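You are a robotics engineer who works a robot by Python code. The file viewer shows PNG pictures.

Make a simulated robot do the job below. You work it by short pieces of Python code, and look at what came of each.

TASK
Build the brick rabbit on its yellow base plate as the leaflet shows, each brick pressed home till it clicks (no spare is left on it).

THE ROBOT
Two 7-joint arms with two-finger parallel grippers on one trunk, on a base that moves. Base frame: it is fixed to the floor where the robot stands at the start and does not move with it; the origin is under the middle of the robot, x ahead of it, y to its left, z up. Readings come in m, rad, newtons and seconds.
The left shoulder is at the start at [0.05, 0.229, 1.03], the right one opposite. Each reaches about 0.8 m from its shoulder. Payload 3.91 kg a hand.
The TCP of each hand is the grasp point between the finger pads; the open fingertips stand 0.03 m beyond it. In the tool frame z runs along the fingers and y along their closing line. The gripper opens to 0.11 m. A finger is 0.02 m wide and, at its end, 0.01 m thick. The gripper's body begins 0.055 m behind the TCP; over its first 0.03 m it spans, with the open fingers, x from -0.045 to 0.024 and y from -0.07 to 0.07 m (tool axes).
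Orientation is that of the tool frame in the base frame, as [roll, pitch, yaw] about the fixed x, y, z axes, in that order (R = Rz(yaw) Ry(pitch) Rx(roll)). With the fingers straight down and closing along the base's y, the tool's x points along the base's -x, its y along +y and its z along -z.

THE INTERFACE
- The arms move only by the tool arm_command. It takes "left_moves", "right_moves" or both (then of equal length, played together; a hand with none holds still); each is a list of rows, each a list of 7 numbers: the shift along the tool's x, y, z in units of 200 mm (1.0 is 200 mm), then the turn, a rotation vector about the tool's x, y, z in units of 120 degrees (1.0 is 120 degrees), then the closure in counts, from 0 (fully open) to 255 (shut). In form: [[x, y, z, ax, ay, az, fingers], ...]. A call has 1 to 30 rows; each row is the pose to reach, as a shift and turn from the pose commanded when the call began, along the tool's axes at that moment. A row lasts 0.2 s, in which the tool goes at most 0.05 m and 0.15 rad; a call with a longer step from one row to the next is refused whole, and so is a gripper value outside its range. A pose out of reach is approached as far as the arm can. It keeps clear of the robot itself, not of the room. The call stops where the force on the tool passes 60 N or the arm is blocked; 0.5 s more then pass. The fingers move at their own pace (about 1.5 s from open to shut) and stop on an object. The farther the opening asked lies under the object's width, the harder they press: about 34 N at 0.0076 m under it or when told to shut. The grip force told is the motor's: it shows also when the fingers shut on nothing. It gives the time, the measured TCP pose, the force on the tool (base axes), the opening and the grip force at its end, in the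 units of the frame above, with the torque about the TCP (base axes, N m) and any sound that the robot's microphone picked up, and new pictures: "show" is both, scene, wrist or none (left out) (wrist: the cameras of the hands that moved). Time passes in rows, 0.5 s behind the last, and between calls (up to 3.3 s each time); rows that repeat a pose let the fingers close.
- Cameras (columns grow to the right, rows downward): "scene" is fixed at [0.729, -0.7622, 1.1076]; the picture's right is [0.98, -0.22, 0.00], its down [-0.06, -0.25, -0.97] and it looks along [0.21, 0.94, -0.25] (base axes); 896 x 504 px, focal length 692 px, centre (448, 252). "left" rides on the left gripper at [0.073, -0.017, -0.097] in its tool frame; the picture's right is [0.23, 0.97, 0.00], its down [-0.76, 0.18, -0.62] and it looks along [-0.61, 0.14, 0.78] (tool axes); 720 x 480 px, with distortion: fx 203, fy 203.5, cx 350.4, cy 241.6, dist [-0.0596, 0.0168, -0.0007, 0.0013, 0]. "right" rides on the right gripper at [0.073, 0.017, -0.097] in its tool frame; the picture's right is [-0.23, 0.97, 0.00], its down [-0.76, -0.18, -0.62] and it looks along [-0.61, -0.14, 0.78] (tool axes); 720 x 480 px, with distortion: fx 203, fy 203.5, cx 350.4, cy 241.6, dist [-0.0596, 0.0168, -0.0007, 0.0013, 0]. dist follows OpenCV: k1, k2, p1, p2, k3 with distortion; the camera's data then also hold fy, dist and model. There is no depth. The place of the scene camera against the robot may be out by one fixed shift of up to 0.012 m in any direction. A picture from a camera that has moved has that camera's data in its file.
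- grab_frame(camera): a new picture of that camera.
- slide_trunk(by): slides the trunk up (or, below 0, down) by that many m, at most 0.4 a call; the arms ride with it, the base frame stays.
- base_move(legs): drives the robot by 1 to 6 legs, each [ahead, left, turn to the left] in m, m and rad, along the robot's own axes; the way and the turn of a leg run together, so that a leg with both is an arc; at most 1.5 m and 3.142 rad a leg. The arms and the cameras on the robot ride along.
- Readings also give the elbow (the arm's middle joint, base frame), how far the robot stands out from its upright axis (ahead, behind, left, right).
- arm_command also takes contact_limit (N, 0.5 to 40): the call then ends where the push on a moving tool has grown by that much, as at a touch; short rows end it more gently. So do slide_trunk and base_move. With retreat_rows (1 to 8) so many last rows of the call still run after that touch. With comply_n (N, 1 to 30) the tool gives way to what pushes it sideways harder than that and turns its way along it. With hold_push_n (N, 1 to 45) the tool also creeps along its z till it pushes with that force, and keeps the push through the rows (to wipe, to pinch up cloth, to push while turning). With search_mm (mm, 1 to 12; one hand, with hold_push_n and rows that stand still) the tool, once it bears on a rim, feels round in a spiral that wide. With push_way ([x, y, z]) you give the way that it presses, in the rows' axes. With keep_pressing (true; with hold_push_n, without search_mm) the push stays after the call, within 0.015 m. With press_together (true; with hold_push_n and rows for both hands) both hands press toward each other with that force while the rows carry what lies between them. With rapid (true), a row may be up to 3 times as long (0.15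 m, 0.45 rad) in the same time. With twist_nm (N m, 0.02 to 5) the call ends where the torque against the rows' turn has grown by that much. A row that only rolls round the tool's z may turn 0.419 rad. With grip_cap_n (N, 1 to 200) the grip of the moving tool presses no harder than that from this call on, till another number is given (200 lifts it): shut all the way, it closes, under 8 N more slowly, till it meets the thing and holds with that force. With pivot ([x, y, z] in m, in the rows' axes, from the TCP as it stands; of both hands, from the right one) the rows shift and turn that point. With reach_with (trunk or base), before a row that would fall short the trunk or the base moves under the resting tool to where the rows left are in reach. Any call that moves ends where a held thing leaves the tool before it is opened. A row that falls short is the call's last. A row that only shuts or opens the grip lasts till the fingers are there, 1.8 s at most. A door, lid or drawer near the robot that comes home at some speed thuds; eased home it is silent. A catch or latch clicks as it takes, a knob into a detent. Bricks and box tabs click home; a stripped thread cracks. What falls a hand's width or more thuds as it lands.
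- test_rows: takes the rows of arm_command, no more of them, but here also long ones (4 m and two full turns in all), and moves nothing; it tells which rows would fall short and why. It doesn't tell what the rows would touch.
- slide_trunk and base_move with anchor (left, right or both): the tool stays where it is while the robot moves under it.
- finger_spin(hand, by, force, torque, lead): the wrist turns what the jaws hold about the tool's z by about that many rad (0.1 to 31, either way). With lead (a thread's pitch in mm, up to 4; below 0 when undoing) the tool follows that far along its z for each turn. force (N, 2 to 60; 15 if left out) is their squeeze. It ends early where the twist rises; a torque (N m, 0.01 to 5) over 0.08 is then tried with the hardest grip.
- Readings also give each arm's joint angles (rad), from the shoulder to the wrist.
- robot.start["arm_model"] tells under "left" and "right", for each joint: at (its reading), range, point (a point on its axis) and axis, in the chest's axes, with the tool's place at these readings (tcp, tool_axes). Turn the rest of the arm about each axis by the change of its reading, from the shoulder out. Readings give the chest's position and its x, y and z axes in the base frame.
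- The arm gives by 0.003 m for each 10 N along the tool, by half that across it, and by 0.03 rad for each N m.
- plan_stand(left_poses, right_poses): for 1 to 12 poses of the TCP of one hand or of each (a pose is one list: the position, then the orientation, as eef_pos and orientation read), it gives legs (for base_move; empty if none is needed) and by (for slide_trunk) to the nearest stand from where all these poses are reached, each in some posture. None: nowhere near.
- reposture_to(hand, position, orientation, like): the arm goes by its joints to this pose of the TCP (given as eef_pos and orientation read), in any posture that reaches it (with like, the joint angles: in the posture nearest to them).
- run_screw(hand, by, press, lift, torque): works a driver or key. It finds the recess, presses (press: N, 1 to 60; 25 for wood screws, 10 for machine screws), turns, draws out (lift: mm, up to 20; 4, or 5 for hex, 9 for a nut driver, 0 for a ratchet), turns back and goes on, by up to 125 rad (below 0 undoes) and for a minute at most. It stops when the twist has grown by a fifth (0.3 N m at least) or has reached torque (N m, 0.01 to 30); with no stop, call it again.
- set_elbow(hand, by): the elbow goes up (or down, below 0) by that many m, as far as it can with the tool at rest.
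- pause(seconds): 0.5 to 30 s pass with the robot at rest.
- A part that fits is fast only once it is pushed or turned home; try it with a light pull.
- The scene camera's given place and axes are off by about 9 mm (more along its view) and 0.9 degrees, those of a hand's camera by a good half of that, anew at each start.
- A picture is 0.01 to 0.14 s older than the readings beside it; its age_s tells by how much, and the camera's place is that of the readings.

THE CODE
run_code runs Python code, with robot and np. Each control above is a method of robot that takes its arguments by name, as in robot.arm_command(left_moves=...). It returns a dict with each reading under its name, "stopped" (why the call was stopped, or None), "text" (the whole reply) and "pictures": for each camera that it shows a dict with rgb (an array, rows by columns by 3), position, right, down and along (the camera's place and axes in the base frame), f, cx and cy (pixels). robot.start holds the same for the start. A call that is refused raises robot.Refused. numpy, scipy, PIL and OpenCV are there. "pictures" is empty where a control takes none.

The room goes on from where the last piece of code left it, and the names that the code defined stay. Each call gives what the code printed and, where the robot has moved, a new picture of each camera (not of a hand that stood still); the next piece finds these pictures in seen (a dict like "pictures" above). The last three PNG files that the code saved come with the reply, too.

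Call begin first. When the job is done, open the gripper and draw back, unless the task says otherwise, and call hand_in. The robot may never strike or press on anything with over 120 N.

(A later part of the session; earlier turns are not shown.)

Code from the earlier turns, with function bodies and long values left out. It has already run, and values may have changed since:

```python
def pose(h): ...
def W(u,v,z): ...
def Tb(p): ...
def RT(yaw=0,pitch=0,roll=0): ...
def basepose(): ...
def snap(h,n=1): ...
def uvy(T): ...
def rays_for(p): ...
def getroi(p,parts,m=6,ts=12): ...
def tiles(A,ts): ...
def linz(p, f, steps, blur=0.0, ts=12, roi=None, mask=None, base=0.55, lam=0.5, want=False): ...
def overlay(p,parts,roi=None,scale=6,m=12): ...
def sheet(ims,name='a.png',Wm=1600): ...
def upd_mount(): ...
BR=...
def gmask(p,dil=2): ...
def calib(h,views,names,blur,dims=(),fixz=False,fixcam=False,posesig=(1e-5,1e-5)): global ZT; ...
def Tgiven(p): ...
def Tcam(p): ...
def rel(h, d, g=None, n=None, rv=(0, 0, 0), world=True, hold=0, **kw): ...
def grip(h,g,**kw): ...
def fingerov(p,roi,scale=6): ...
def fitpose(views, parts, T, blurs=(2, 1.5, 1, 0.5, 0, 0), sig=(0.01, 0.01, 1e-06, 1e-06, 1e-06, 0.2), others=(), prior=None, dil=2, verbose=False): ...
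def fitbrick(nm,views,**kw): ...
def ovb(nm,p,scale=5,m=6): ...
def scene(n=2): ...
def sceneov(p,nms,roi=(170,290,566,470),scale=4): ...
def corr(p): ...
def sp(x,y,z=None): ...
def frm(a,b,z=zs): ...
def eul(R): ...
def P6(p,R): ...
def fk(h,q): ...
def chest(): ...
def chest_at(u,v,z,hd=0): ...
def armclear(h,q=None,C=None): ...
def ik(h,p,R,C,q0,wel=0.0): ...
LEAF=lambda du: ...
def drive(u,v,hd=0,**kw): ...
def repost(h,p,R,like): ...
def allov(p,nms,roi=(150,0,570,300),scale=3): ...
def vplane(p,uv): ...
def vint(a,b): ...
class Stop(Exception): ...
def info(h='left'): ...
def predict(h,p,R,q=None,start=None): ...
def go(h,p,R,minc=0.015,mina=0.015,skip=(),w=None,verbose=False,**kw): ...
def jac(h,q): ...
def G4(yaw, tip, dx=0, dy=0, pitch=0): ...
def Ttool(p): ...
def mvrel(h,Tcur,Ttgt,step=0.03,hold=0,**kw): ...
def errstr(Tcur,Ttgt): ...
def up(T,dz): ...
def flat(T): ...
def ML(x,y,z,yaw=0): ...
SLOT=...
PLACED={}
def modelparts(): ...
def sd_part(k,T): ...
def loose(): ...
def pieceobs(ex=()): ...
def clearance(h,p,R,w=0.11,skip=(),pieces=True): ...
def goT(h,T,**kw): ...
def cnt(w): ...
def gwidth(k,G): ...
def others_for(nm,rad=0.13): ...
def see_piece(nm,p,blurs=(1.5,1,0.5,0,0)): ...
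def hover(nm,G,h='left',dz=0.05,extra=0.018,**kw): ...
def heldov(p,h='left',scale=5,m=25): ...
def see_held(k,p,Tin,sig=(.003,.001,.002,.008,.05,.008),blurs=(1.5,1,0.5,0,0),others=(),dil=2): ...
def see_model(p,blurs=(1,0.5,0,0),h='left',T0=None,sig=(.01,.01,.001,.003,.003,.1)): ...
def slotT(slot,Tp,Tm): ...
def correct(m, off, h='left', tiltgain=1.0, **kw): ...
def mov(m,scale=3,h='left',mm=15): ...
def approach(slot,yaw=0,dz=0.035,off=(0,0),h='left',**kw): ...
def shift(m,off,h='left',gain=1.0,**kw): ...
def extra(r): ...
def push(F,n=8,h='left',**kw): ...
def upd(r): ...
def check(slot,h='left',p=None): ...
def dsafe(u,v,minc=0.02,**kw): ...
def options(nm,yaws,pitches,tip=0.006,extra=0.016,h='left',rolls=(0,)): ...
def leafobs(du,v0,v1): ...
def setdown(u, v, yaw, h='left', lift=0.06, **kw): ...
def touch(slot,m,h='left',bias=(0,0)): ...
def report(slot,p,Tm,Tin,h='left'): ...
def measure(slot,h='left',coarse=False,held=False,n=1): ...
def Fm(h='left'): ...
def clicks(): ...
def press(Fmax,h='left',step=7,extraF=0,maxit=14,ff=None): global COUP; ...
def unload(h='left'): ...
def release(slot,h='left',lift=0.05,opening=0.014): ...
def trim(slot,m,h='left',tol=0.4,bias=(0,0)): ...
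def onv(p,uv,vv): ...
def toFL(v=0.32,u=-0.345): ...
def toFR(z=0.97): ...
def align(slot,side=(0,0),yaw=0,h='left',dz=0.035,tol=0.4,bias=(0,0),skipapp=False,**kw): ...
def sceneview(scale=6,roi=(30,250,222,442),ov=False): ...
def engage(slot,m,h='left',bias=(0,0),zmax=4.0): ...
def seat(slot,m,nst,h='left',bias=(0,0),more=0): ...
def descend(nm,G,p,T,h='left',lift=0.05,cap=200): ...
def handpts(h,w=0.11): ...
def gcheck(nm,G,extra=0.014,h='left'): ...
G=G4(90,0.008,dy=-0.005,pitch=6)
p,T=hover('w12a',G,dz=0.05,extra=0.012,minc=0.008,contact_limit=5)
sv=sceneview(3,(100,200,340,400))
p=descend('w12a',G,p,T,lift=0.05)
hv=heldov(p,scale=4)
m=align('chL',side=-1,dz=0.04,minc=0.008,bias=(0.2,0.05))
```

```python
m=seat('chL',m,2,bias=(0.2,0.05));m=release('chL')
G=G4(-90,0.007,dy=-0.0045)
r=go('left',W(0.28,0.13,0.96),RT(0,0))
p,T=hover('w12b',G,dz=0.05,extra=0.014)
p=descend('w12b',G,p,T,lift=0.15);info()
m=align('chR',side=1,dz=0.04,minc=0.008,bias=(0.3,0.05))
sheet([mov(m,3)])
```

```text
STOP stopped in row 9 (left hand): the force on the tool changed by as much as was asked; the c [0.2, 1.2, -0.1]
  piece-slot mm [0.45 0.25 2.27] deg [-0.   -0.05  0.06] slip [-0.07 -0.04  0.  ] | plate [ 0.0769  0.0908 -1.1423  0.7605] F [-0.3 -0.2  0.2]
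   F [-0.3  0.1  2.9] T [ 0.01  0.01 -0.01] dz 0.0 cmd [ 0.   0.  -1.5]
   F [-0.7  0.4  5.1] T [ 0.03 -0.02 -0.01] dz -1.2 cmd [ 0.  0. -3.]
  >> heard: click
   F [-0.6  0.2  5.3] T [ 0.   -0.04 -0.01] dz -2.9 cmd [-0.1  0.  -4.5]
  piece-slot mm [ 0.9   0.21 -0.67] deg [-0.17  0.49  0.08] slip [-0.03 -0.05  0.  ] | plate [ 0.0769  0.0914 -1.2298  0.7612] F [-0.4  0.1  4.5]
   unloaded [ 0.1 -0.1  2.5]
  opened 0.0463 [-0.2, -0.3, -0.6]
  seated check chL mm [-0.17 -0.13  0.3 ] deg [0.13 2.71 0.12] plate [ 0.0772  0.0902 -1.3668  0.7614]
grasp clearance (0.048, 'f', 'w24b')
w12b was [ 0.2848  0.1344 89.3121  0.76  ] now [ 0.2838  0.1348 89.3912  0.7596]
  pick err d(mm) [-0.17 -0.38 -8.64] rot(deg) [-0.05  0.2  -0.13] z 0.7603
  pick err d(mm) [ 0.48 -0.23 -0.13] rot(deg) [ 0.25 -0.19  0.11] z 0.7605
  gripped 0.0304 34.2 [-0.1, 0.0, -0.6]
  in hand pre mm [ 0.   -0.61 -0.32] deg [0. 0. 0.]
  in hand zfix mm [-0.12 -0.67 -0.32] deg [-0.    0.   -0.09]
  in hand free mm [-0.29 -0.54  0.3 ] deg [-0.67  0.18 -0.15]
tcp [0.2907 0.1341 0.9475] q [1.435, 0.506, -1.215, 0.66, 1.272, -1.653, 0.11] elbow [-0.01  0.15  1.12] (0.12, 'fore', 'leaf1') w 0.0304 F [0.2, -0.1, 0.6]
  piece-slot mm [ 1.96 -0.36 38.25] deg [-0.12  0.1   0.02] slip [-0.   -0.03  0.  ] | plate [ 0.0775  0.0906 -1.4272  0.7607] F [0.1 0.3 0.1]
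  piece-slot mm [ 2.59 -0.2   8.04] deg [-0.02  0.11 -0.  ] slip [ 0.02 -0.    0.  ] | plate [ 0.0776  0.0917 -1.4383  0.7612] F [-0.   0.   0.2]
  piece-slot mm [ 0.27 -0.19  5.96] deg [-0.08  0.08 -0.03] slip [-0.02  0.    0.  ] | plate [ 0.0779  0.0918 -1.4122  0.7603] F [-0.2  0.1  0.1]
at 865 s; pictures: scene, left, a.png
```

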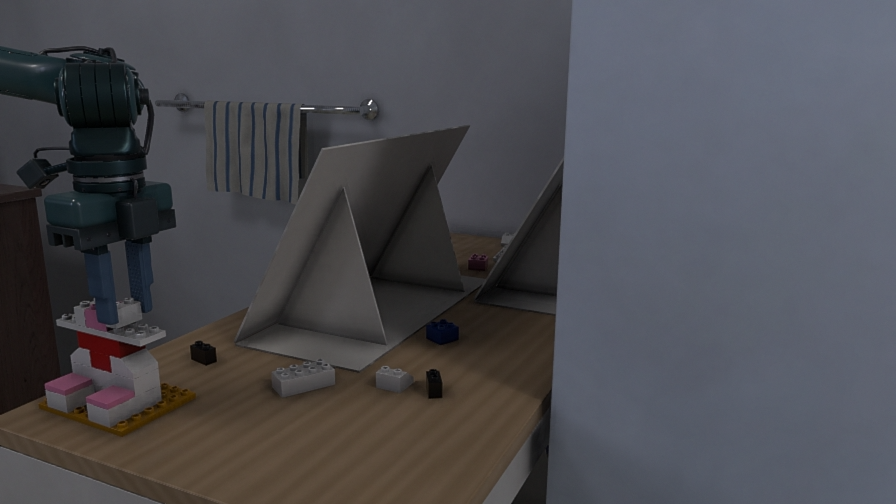

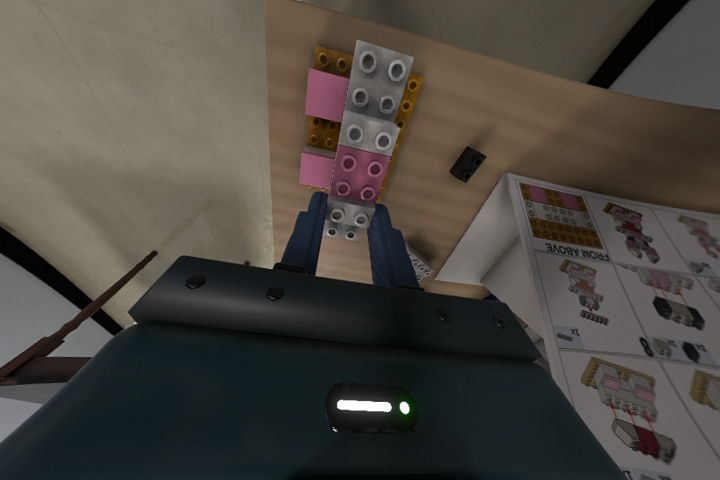

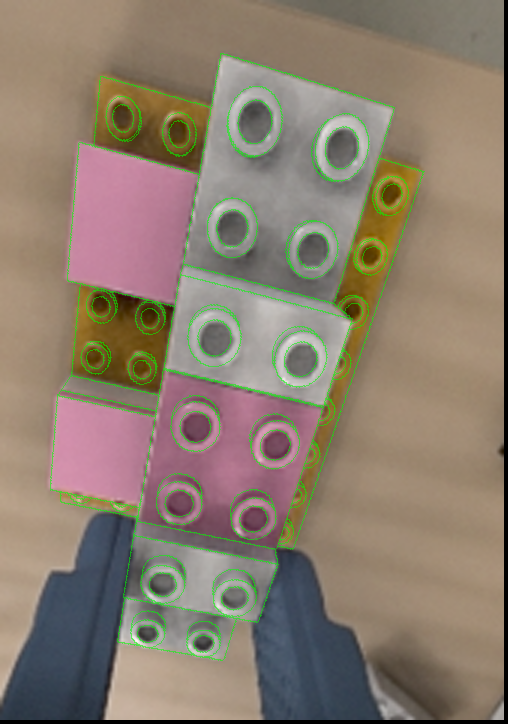

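```python
m=seat('chR',m,2,bias=(0.3,0.05));m=release('chR')
sheet([sceneview(5,(30,274,198,442))])
```

```text
STOP stopped in row 9 (left hand): the force on the tool changed by as much as was asked; the c [-0.1, 0.5, 0.4]
  piece-slot mm [ 0.5  -0.05  2.3 ] deg [ 0.1   0.   -0.03] slip [-0.03 -0.01  0.  ] | plate [ 0.0778  0.0916 -1.437   0.7602] F [0.2 0.2 0.3]
   F [-0.3  0.4  2.7] T [ 0.02 -0.04  0.03] dz 0.0 cmd [ 0.   0.  -1.5]
   F [-0.4  0.8  5.3] T [ 0.03  0.04 -0.02] dz 1.3 cmd [ 0.  0. -3.]
   F [-0.3  0.4  5.1] T [-0.01 -0.01 -0.03] dz 0.2 cmd [-0.   0.1 -4.5]
  >> heard: click
   F [-0.5  0.4  6.9] T [ 0.01  0.06 -0.04] dz -2.1 cmd [-0.   0.1 -6. ]
  piece-slot mm [ 0.48  0.   -0.48] deg [ 0.1  -0.06  0.05] slip [-0.01  0.01 -0.  ] | plate [ 0.0774  0.0913 -1.483   0.7607] F [-0.5  0.7  6.8]
   unloaded [0.6 0.1 0.9]
  opened 0.0462 [0.1, 0.4, 0.3]
  seated check chR mm [0.18 0.24 0.26] deg [ 0.91 -0.42  0.16] plate [ 0.0772  0.0914 -1.5719  0.7608]
at 879 s; pictures: scene, left, a.png
```

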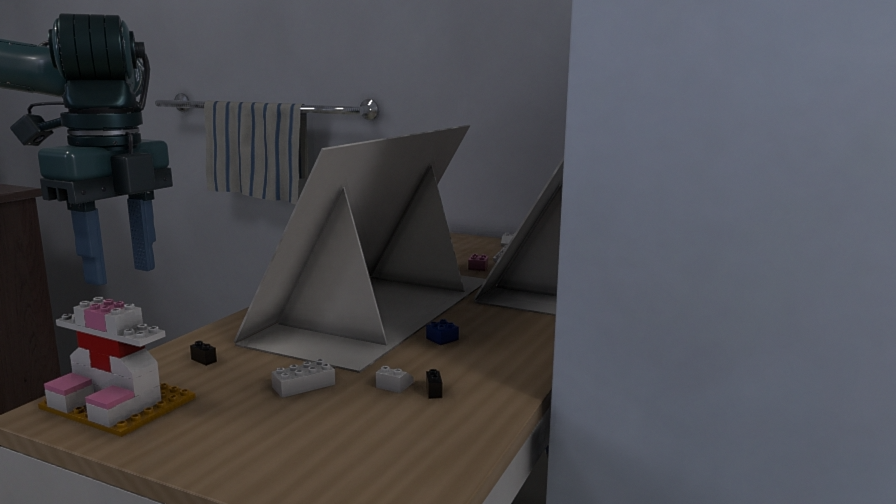

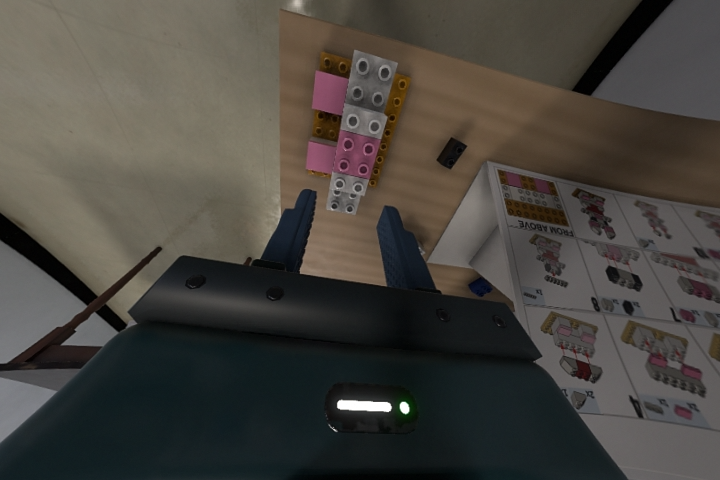

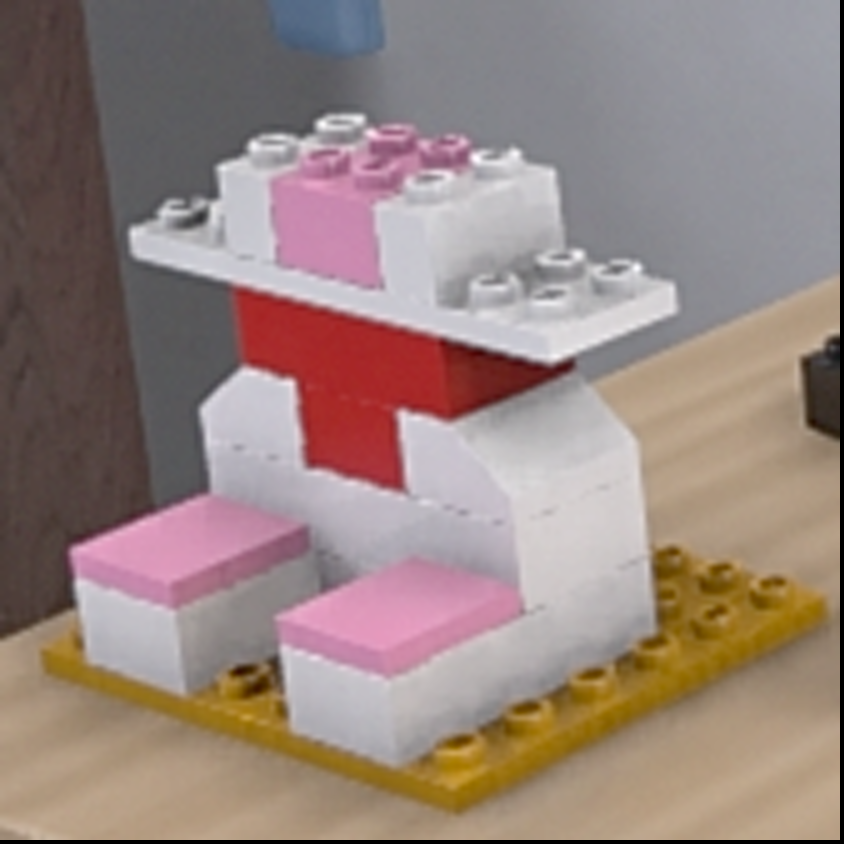

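```python
toFL(0.27)
G=G4(0,0.007);gcheck('w22a',G)
r=go('left',W(0.03,0.81,0.92),RT(20,0))
p,T=hover('w22a',G,dz=0.045,extra=0.014)
p=descend('w22a',G,p,T,lift=0.07)
toFR()
r=go('left',W(0.075,0.10,0.96),RT(0,0))
m=align('mid6',side=0,dz=0.03,minc=0.01,bias=(0.4,0.05))
m=seat('mid6',m,4,bias=(0.4,0.05));m=release('mid6')
```

```text
tcp [0.0108 0.1837 0.9684] q [1.129, 1.524, -1.084, 2.089, 1.574, -1.614, 0.562] elbow [-0.252  0.326  1.145] (0.216, 'fore', 'leaf1') w 0.0462 F [-0.5, 1.2, 0.3]
base [-0.352  0.276 -0.06 ] None [0.395, 0.295, 0.599, 0.6]
tcp [0.0009 0.6692 0.9699] q [1.131, 1.522, -1.084, 2.086, 1.574, -1.618, 0.562] elbow [-0.261  0.813  1.144] (0.072, 'upper', 'rail') w 0.0462 F [-0.2, 0.3, 0.3]
w22a toolyaw 25 (0.0245, 'f', 'p22b') (0.0424, 'f', 'p22b') (0.045, 'fore', 'rail') every row is in reach
grasp clearance (0.0245, 'f', 'p22b')
w22a was [ 0.0241  0.8334 24.5549  0.76  ] now [ 0.0243  0.8324 24.4525  0.7596]
  pick err d(mm) [ 0.23 -0.42 -8.23] rot(deg) [-0.03  0.2   0.32] z 0.7592
  pick err d(mm) [-0.48  0.23  0.21] rot(deg) [-0.16 -0.57 -0.42] z 0.7602
  gripped 0.0308 34.1 [-1.2, -0.2, -0.6]
  in hand pre mm [-0.05  0.    0.12] deg [0. 0. 0.]
  in hand zfix mm [-0.16 -0.02  0.12] deg [-0.   -0.    0.08]
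  in hand free mm [ 0.05 -0.1  -0.02] deg [-0.25 -0.46 -0.03]
tcp [-0.0038  0.696   0.9693] q [1.009, 1.58, -0.976, 2.046, 1.593, -1.597, 0.466] elbow [-0.28   0.812  1.153] (0.076, 'upper', 'rail') w 0.0303 F [-0.3, 0.2, 0.8]
base [-0.334 -0.208  0.055] None [0.39, 0.295, 0.599, 0.599]
tcp [0.0135 0.2124 0.9702] q [1.009, 1.58, -0.974, 2.046, 1.593, -1.597, 0.468] elbow [-0.261  0.332  1.153] (0.208, 'fore', 'leaf1') w 0.0303 F [0.4, 0.2, 0.3]
  piece-slot mm [-0.19 -1.55 29.7 ] deg [ 0.74  0.03 -0.13] slip [ 0.03  0.05 -0.  ] | plate [ 0.0769  0.0907 -1.253   0.7594] F [ 0.3 -0.2 -0.1]
  piece-slot mm [0.62 0.18 6.7 ] deg [-0.77 -0.21  0.04] slip [0.02 0.04 0.  ] | plate [ 0.0773  0.0908 -1.4101  0.7611] F [-0.3 -0.1 -0.1]
  STOP stopped in row 10 (left hand): the force on the tool changed by as much as was asked; the  [-0.2, 0.2, 0.4]
  piece-slot mm [0.5  0.59 2.54] deg [-0.77 -0.18  0.24] slip [0.02 0.05 0.  ] | plate [ 0.0771  0.0909 -1.6109  0.7606] F [ 0.2  0.  -0.3]
   F [-0.7  0.5  4.2] T [ 0.03  0.03 -0.01] dz -0.1 cmd [ 0.   0.  -1.8]
   F [-0.7  0.7  6.2] T [0.03 0.01 0.  ] dz -0.2 cmd [-0.1  0.1 -3.6]
   F [-1.3  0.7  9.9] T [0.05 0.05 0.02] dz -0.8 cmd [-0.2  0.1 -5.4]
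   F [-1.6  0.7 11.4] T [-0.03  0.04 -0.02] dz -1.3 cmd [-0.3  0.2 -7.2]
   F [-1.7  0.6 12.8] T [ 0.09  0.11 -0.03] dz -3.5 cmd [-0.5  0.3 -9. ]
   F [ 1.5  0.6 16.4] T [0.11 0.09 0.  ] dz -3.5 cmd [ -0.7   0.4 -10.8]
   F [ 1.   0.5 18.3] T [0.14 0.11 0.01] dz -3.6 cmd [ -0.5   0.4 -11.8]
  piece-slot mm [ 0.59  0.44 -0.6 ] deg [-0.48 -0.47  0.33] slip [0.05 0.05 0.  ] | plate [ 0.076   0.0915 -1.6593  0.7602] F [ 0.9  0.8 17.9]
   F [-1.3 -0.6 20.5] T [0.12 0.14 0.01] dz 0.0 cmd [ 0.1  0.  -1.8]
  >> heard: click
   F [-2.  -0.4 24.4] T [0.13 0.27 0.  ] dz -0.3 cmd [-0.1 -0.  -3.6]
  piece-slot mm [ 0.87  0.41 -0.96] deg [-0.52 -0.14  0.34] slip [0.01 0.04 0.  ] | plate [ 0.0762  0.0911 -1.6892  0.7597] F [-2.  -0.4 24.3]
   unloaded [ 0.9 -0.7  2.3]
  opened 0.0464 [0.1, -0.5, -0.5]
  seated check mid6 mm [ 0.01 -0.46  1.08] deg [-1.61  0.62 -0.1 ] plate [ 0.0774  0.0911 -1.8758  0.7619]
at 929 s; pictures: scene, right, left
```

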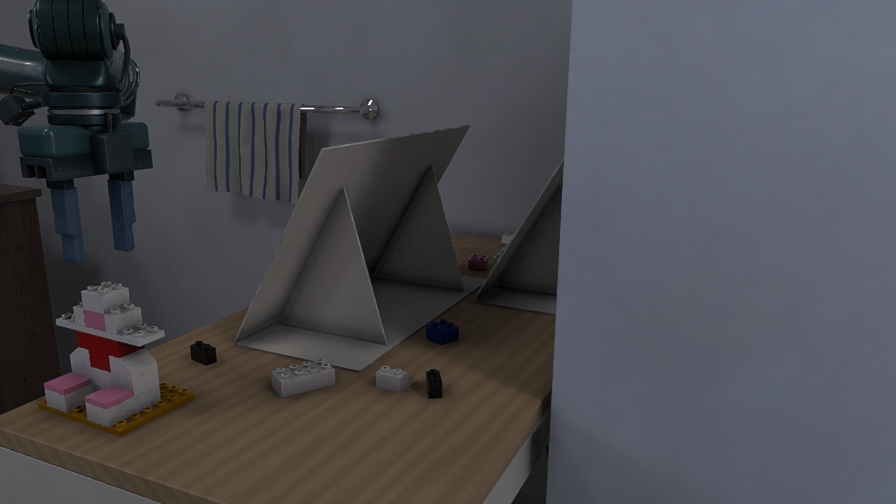

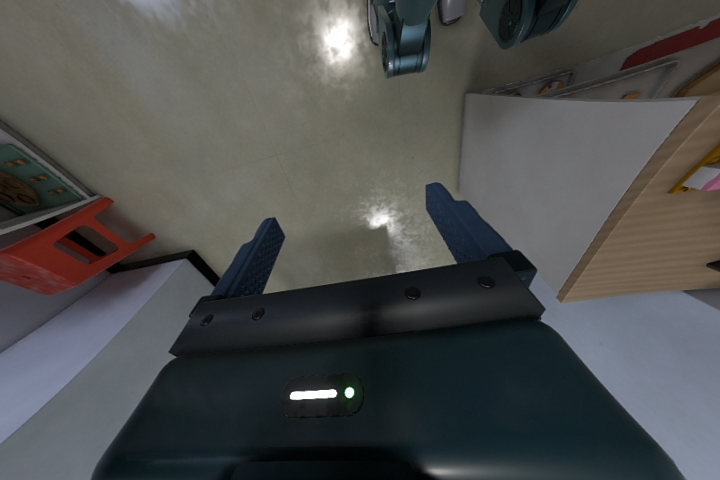

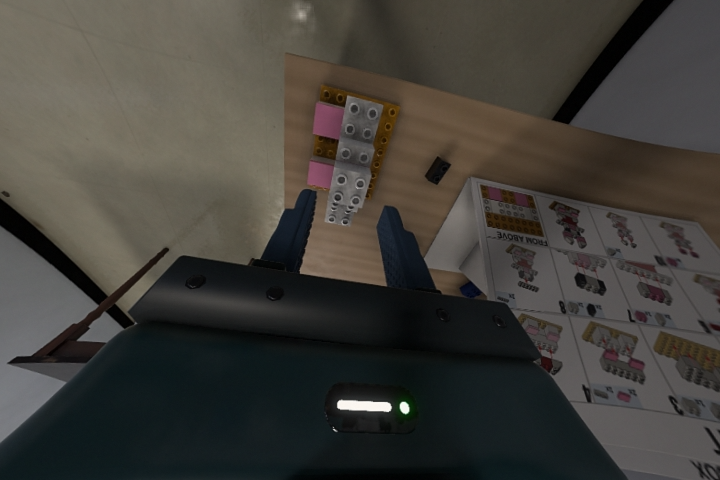

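```python
sv=sceneview(5,(30,266,198,386))
G=G4(-90,0.007,dy=0.0045);gcheck('k12a',G)
r=go('left',W(0.06,0.21,0.96),RT(-100,0))
p,T=hover('k12a',G,dz=0.05,extra=0.014);info()
sheet([sv,ovb('k12a',p,4,20)])
```

```text
k12a toolyaw -101 (0.0268, 'body', 'leaf1') (0.036, 'body', 'leaf1') (0.069, 'fore', 'leaf1') every row is in reach
grasp clearance (0.0268, 'body', 'leaf1')
k12a was [  0.0766   0.2172 -11.4023   0.76  ] now [  0.077    0.2177 -11.3764   0.7587]
tcp [0.0777 0.2218 0.8475] q [0.829, 1.307, -1.052, 1.723, 1.36, -1.4, -1.377] elbow [-0.2    0.315  1.092] (0.091, 'fore', 'leaf1') w 0.0464 F [0.3, 0.1, -0.5]
at 935 s; pictures: scene, left, a.png
```

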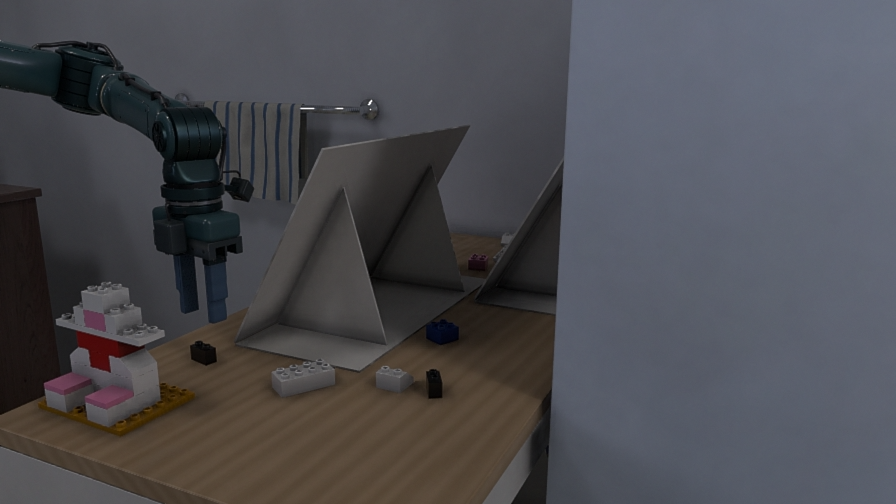

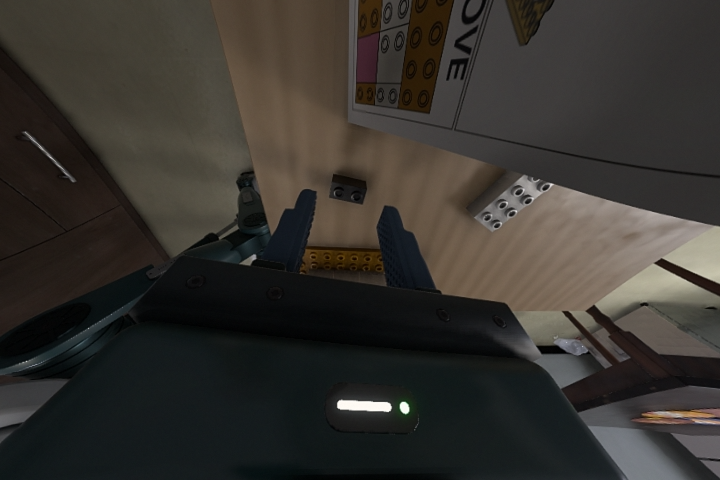

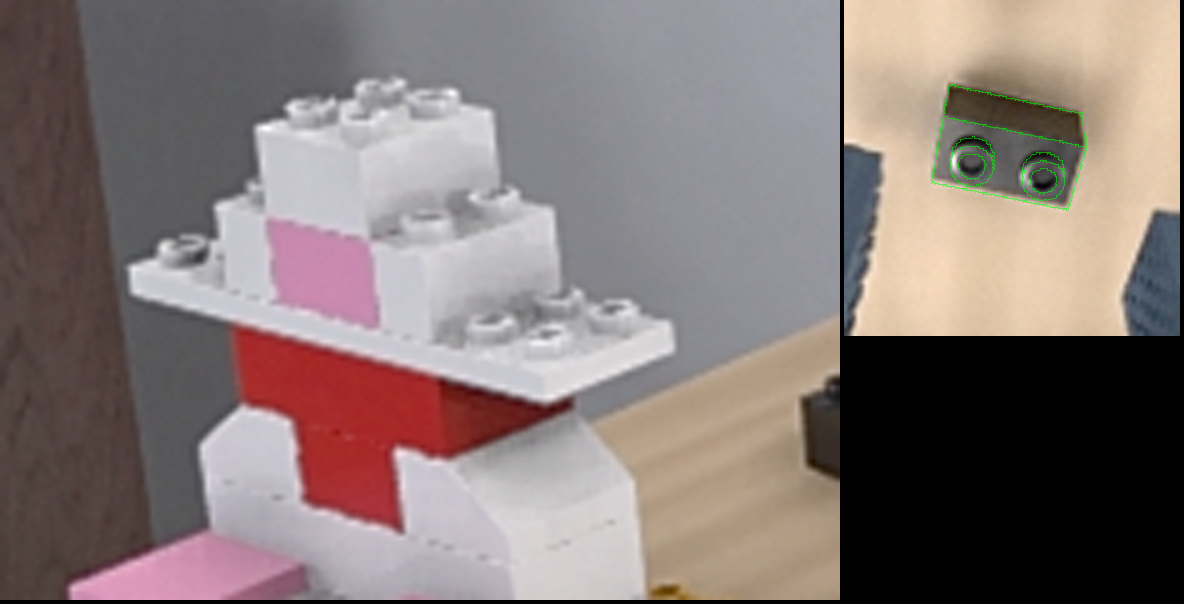

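```python
info()
import inspect
snap('left')
print(SLOT.keys())
print(PLACED)
```

```text
tcp [0.0777 0.2218 0.8475] q [0.829, 1.307, -1.052, 1.723, 1.36, -1.4, -1.377] elbow [-0.2    0.315  1.092] (0.091, 'fore', 'leaf1') w 0.0464 F [0.3, 0.1, -0.5]
dict_keys(['legL', 'mid0', 'legR', 'tileL', 'tileR', 'b26', 'slL', 'red22', 'slR', 'red24', 'p28', 'chL', 'nose', 'chR', 'eyeL', 'mid6', 'eyeR', 'p26', 'earL', 'earR', 'tipL', 'tipR'])
{'legL': 'w24a', 'mid0': 'w22b', 'legR': 'w24c', 'tileL': 'tb', 'tileR': 'ta', 'b26': 'w26', 'red22': 'r22', 'slL': 'wsd', 'slR': 'wsa', 'red24': 'r24', 'p28': 'wp28', 'nose': 'p22a', 'chL': 'w12a', 'chR': 'w12b', 'mid6': 'w22a'}
at 935 s; pictures: scene
```

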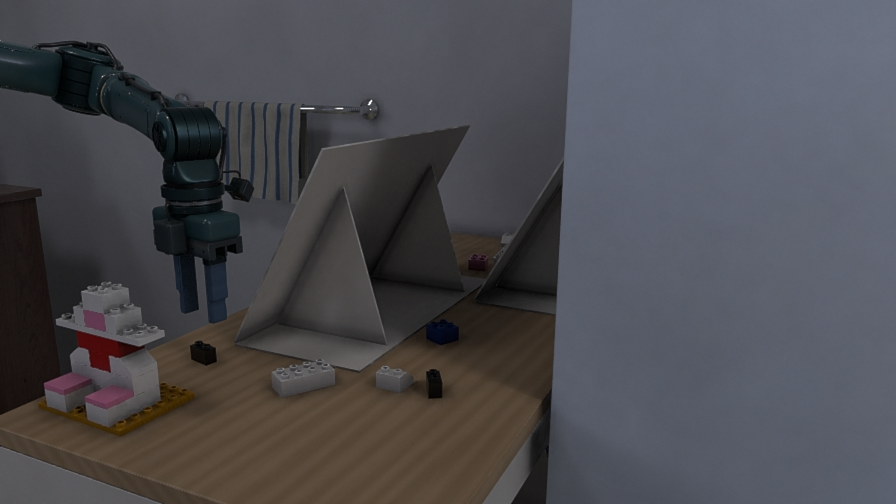

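```python
p=descend('k12a',G,p,T,lift=0.05)
info()
sheet([heldov(p)])
```

```text
  pick err d(mm) [ 0.72  0.5  -7.97] rot(deg) [-0.26 -0.17  0.29] z 0.7592
  pick err d(mm) [0.   0.86 0.36] rot(deg) [ 0.19 -0.06 -0.02] z 0.7593
  gripped 0.0303 33.6 [0.1, -0.6, -0.6]
  in hand pre mm [-0.    0.97  0.63] deg [0. 0. 0.]
  in hand zfix mm [-0.07  0.81  0.63] deg [ 0.    0.   -0.45]
  in hand free mm [ 0.31 -0.32 -1.48] deg [ 0.39 -0.2  -0.34]
tcp [0.0783 0.2224 0.8453] q [0.812, 1.302, -1.037, 1.717, 1.36, -1.396, -1.384] elbow [-0.201  0.315  1.091] (0.089, 'fore', 'leaf1') w 0.0304 F [1.2, 0.2, -0.8]
at 941 s; pictures: scene, left, a.png
```

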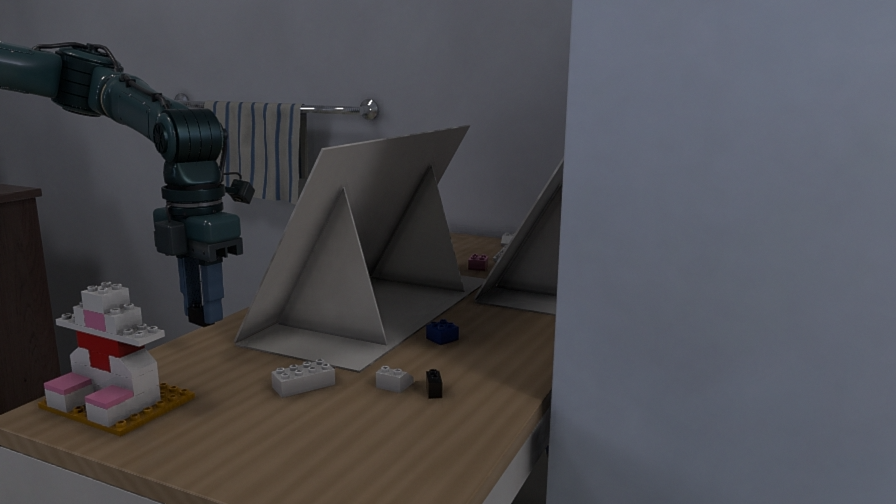

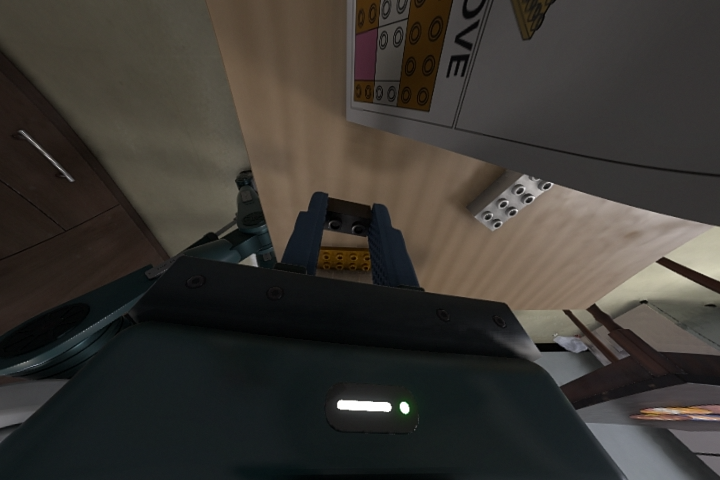

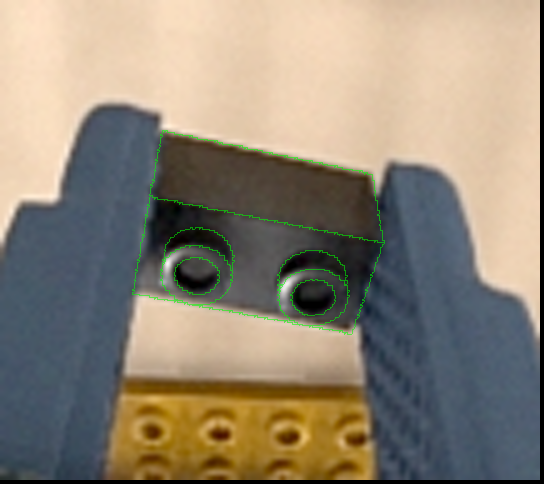

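```python
q=Tb(pose('left')[0]);go('left',W(0.06,0.20,0.97),pose('left')[1],minc=0.008);info()
go('left',W(0.05,0.16,0.98),RT(0,0));info()
m=align('eyeL',side=-1,dz=0.04,minc=0.008,bias=(0.3,0.05))
sheet([mov(m),sceneview(4,(30,200,222,442))])
```

```text
tcp [0.0598 0.1996 0.9697] q [0.981, 1.384, -0.887, 1.908, 1.51, -1.7, -1.281] elbow [-0.21   0.322  1.122] (0.173, 'fore', 'leaf1') w 0.0304 F [0.3, -0.3, -0.1]
tcp [0.0482 0.1572 0.9798] q [1.03, 1.339, -0.899, 2.021, 1.52, -1.752, 0.639] elbow [-0.199  0.316  1.115] (0.203, 'fore', 'leaf1') w 0.0304 F [0.0, 0.8, -0.2]
  piece-slot mm [ 1.19  1.04 40.11] deg [ 0.09  1.16 -0.11] slip [ 0.12  0.04 -0.  ] | plate [ 0.0761  0.0918 -1.7986  0.7609] F [0.1 0.  0.2]
  piece-slot mm [-3.39  0.16  7.98] deg [ 0.19 -0.61 -0.31] slip [0.03 0.04 0.  ] | plate [ 0.0761  0.091  -1.4789  0.761 ] F [0.2 0.  0.1]
  piece-slot mm [-0.38  0.    5.91] deg [ 0.03 -1.04 -0.39] slip [0.04 0.04 0.  ] | plate [ 0.0769  0.0911 -1.4681  0.7602] F [0.  0.3 0. ]
  piece-slot mm [-0.49  0.02  5.93] deg [ 0.06 -1.05 -0.36] slip [0.04 0.05 0.  ] | plate [ 0.0769  0.0911 -1.4918  0.7602] F [-0.1  0.1 -0.7]
  piece-slot mm [0.38 0.49 5.91] deg [ 0.02 -1.12 -0.34] slip [0.01 0.05 0.  ] | plate [ 0.0765  0.0915 -1.4441  0.7603] F [-0.4 -0.   0.1]
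  piece-slot mm [ 0.22 -0.06  5.97] deg [-0.08 -1.29 -0.36] slip [ 0.01  0.04 -0.  ] | plate [ 0.0758  0.0918 -1.4234  0.7603] F [-0.   0.3 -0.2]
at 955 s; pictures: scene, left, a.png
```

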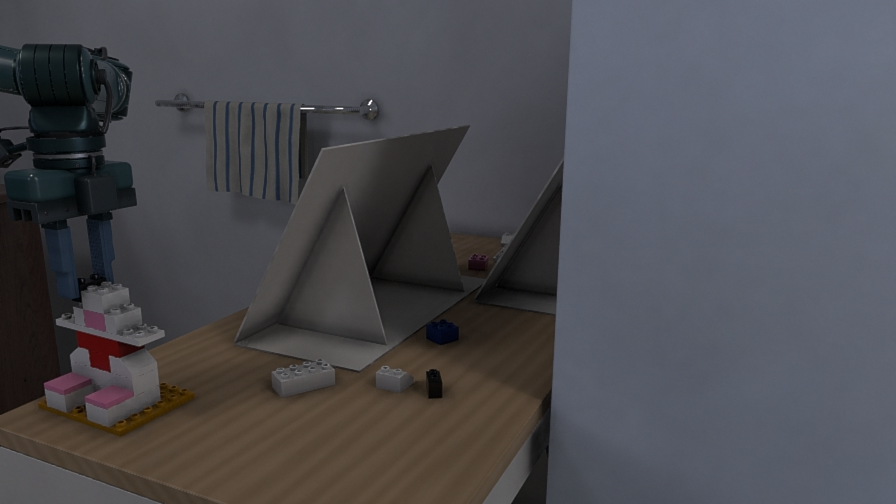

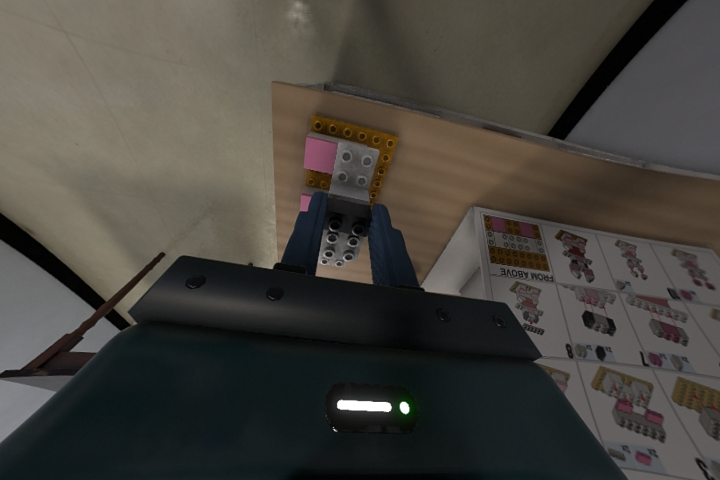

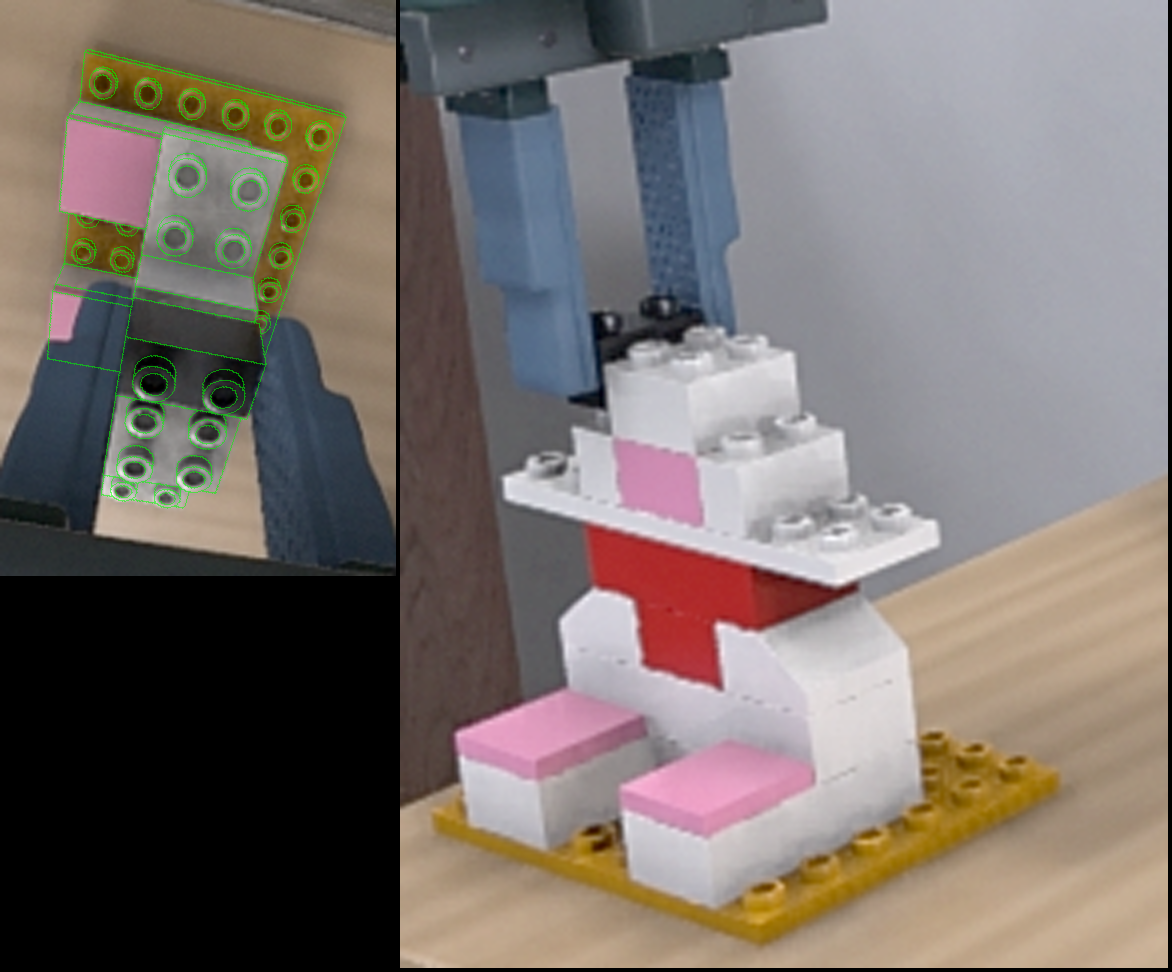

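```python
r=correct(m,(-1.0,0,7.0),'left',contact_limit=4);m=measure('eyeL')
m=trim('eyeL',m,'left',0.4,(0.2,0.05))
print(m['rv'])
if abs(m['rv'][1])<0.9:
    m=seat('eyeL',m,2,bias=(0.2,0.05))
sheet([mov(m),sceneview(4,(30,200,222,442))])
```

```text
piece-slot mm [-0.59 -0.63  6.91] deg [-0.02 -0.05  0.08] slip [0.01 0.03 0.  ] | plate [ 0.0762  0.0919 -1.4464  0.7608] F [-0.2  0.5 -0.1]
  piece-slot mm [-0.38  0.01  6.18] deg [0.1  0.24 0.17] slip [0.03 0.04 0.  ] | plate [ 0.076   0.0904 -1.4918  0.7614] F [-0.4  0.1  0.2]
  piece-slot mm [0.01 0.41 6.42] deg [-0.01 -0.17  0.06] slip [0.02 0.05 0.  ] | plate [ 0.076   0.0908 -1.4444  0.7605] F [ 0.3 -0.1  0.3]
[-0.0097 -0.1659  0.0624]
  STOP stopped in row 9 (left hand): the force on the tool changed by as much as was asked; the c [0.2, -0.3, 1.4]
  piece-slot mm [0.69 0.19 2.07] deg [0.01 0.04 0.19] slip [ 0.05  0.05 -0.  ] | plate [ 0.0761  0.0916 -1.6325  0.761 ] F [ 0.1 -0.1 -0.1]
   F [-0.1  0.3  2.6] T [ 0.01  0.01 -0.03] dz 0.0 cmd [ 0.   0.  -1.5]
   F [-0.8  0.1  5.1] T [ 0.    0.01 -0.02] dz -1.6 cmd [ 0.  0. -3.]
   F [-0.7  0.2  5.6] T [0.02 0.01 0.  ] dz -2.9 cmd [-0.1  0.  -4.5]
  >> heard: click
   F [-0.7  0.9  6.8] T [ 0.02 -0.01 -0.04] dz -2.7 cmd [-0.2  0.  -6. ]
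  piece-slot mm [ 0.79  0.09 -0.46] deg [-0.06 -0.03  0.14] slip [0.11 0.04 0.  ] | plate [ 0.0767  0.0911 -1.5158  0.7605] F [-0.9  0.5  6.8]
at 966 s; pictures: scene, left, a.png
```

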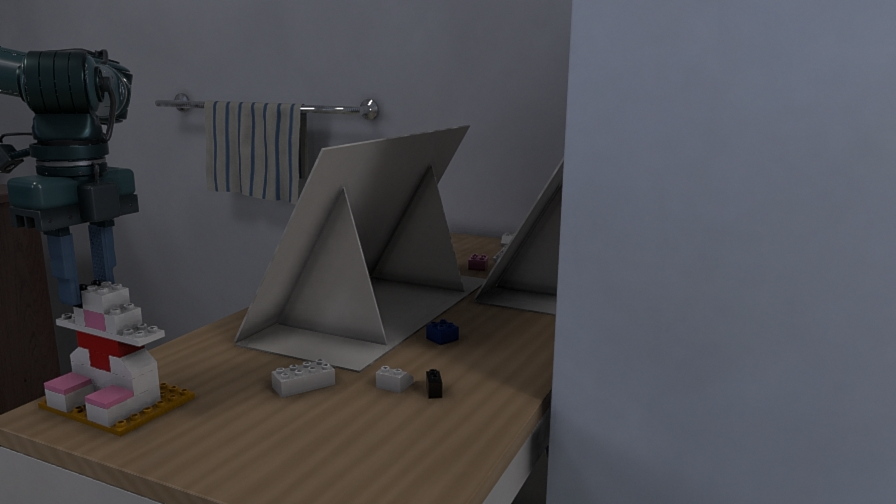

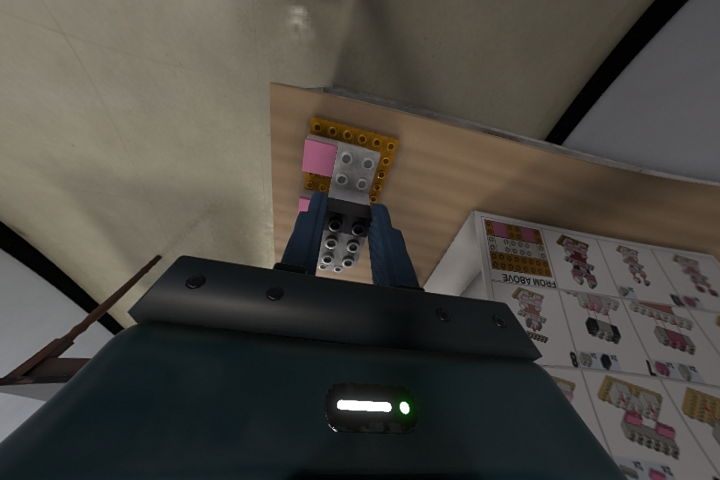

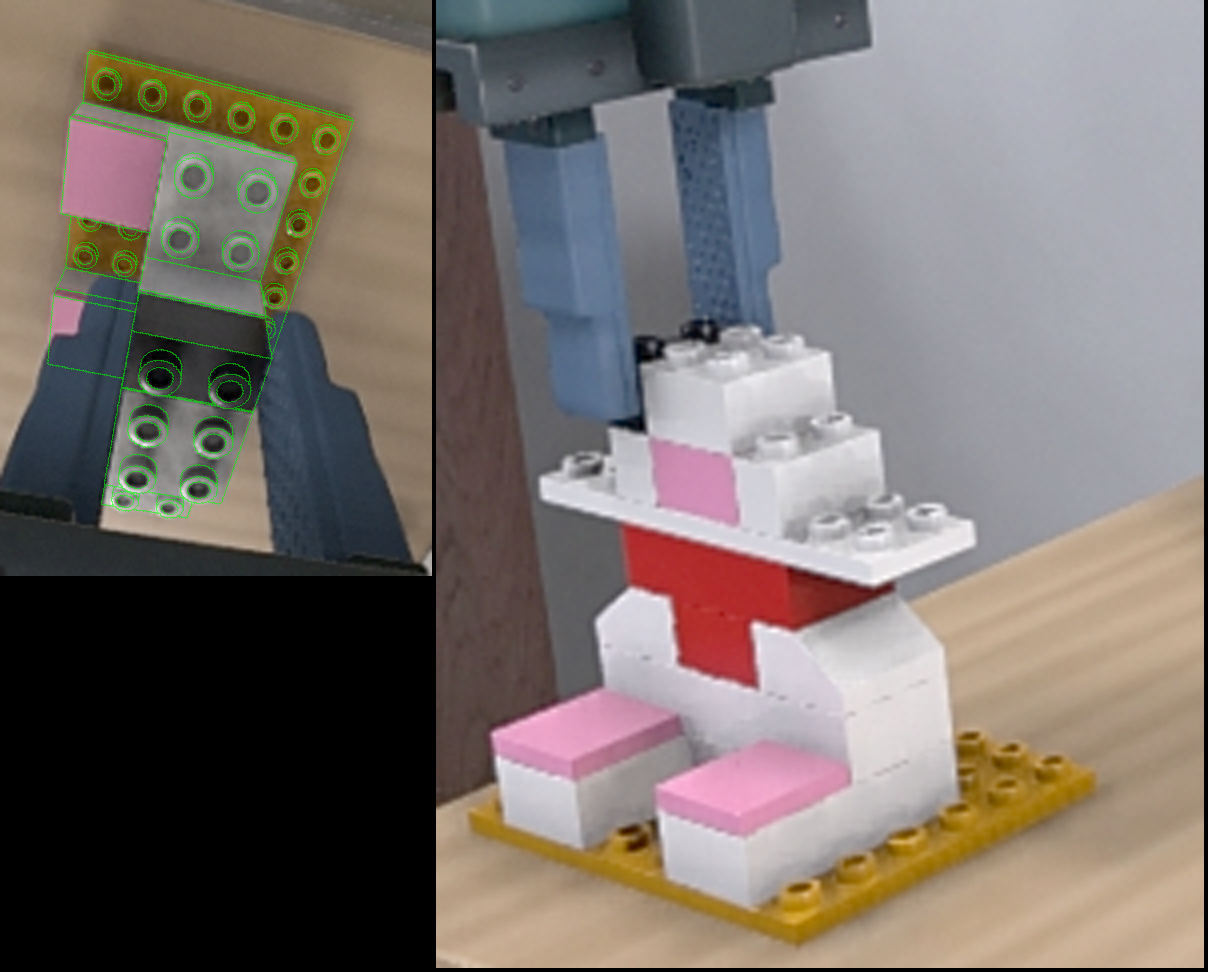

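```python
m=release('eyeL',lift=0.06)
go('left',W(0.03,0.12,1.02),RT(0,0));info()
print(basepose())
sheet([sceneview(4,(30,200,222,442))])
```

```text
unloaded [0.2 0.4 2.5]
  opened 0.0467 [0.3, -0.6, 0.1]
  seated check eyeL mm [ 0.56  0.17 -0.48] deg [ 0.12 -0.56  1.12] plate [ 0.0764  0.0915 -1.6755  0.7604]
tcp [0.0307 0.12   1.02  ] q [1.124, 1.285, -0.855, 2.122, 1.618, -1.874, 0.803] elbow [-0.182  0.312  1.119] (0.256, 'fore', 'leaf1') w 0.0467 F [-0.3, -0.5, -0.2]
[-0.3345 -0.2086  0.0545]
at 973 s; pictures: scene, left, a.png
```

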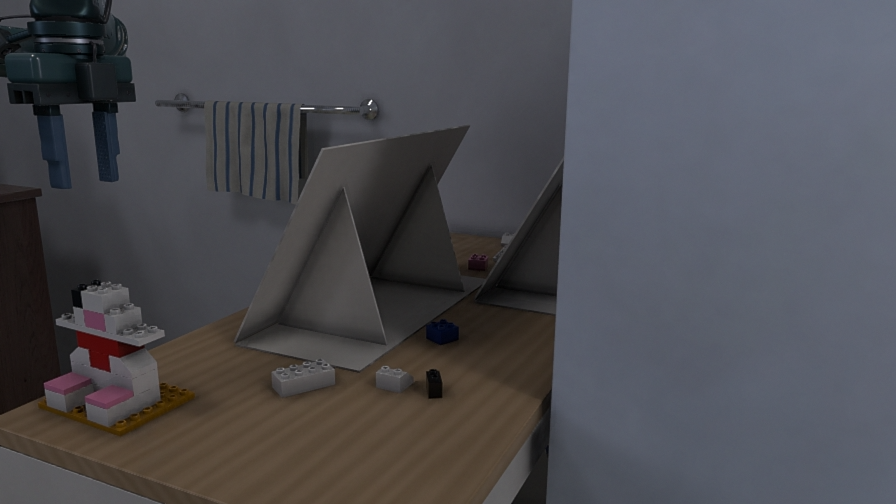

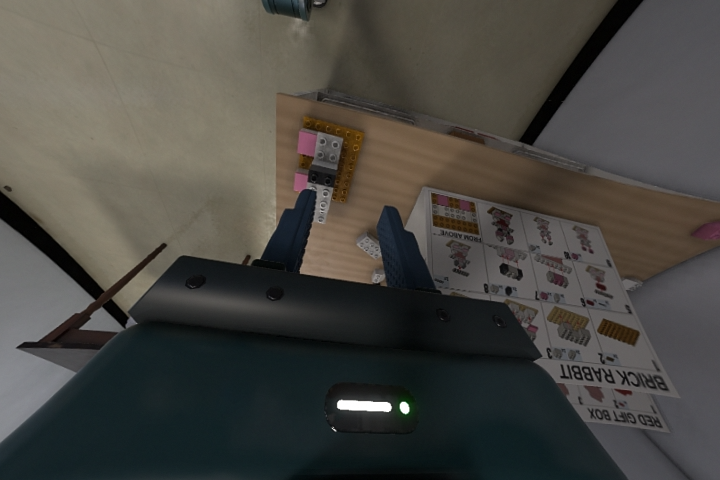

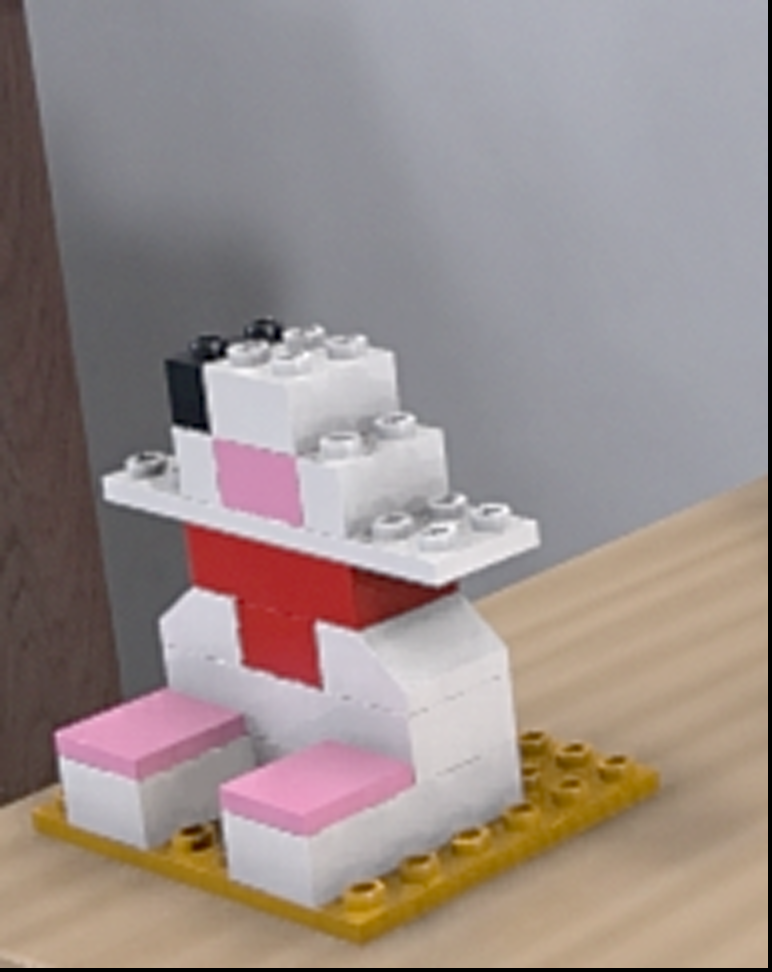

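```python
dsafe(-0.33,-0.36);dsafe(-0.04,-0.36);info();print(basepose())
go('left',W(0.34,0.12,0.97),RT(0,0));info()
for nm in('k12b','wsc'):
    print(nm,BR[nm][0],uvy(BR[nm][2]))
for y,dy in((-90,-0.0045),(90,0.0045)):
    gcheck('k12b',G4(y,0.007,dy=dy))
for y in (0,180,90,-90):
    gcheck('wsc',G4(y,0.007))
```

```text
base [-0.326 -0.354 -0.175] None [0.41, 0.295, 0.591, 0.599]
base [-0.044 -0.368 -0.404] None [0.41, 0.295, 0.591, 0.599]
tcp [ 0.321  -0.0359  1.0199] q [1.126, 1.283, -0.855, 2.121, 1.618, -1.874, 0.805] elbow [0.106 0.155 1.119] (0.125, 'upper', 'leaf1') w 0.0467 F [0.7, -0.2, 0.2]
[-0.0435 -0.3682 -0.4038]
tcp [0.3392 0.1198 0.9689] q [0.946, 1.52, -0.892, 1.768, 1.555, -1.628, 0.239] elbow [0.044 0.176 1.141] (0.13, 'fore', 'leaf1') w 0.0467 F [-1.0, 0.6, -0.2]
k12b ('brick', 2, 1) [  0.372    0.2655 -57.0017   0.76  ]
wsc ('slope', 2, 2) [ 0.3238  0.2625 89.9768  0.76  ]
k12b toolyaw -147 (0.0058, 'f', 'wsc') (0.0339, 'f', 'wsc') (0.011, 'fore', 'leaf1') every row is in reach
k12b toolyaw 33 (0.0146, 'f', 'wsc') (0.0364, 'f', 'wsc') (0.013, 'fore', 'leaf1') every row is in reach
wsc toolyaw 90 (0.0002, 'f', 'k12b') (0.0334, 'f', 'k12b') (-0.01, 'fore', 'leaf1') every row is in reach
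wsc toolyaw -90 (0.0002, 'f', 'k12b') (0.0334, 'f', 'k12b') (-0.01, 'fore', 'leaf1') every row is in reach
wsc toolyaw 180 (0.0253, 'f', 'k12b') (0.0419, 'f', 'k12b') (-0.01, 'fore', 'leaf1') every row is in reach
wsc toolyaw -0 (0.0253, 'f', 'k12b') (0.0084, 'cam', 'leaf1') (-0.01, 'fore', 'leaf1') every row is in reach
at 979 s; pictures: scene, right, left
```

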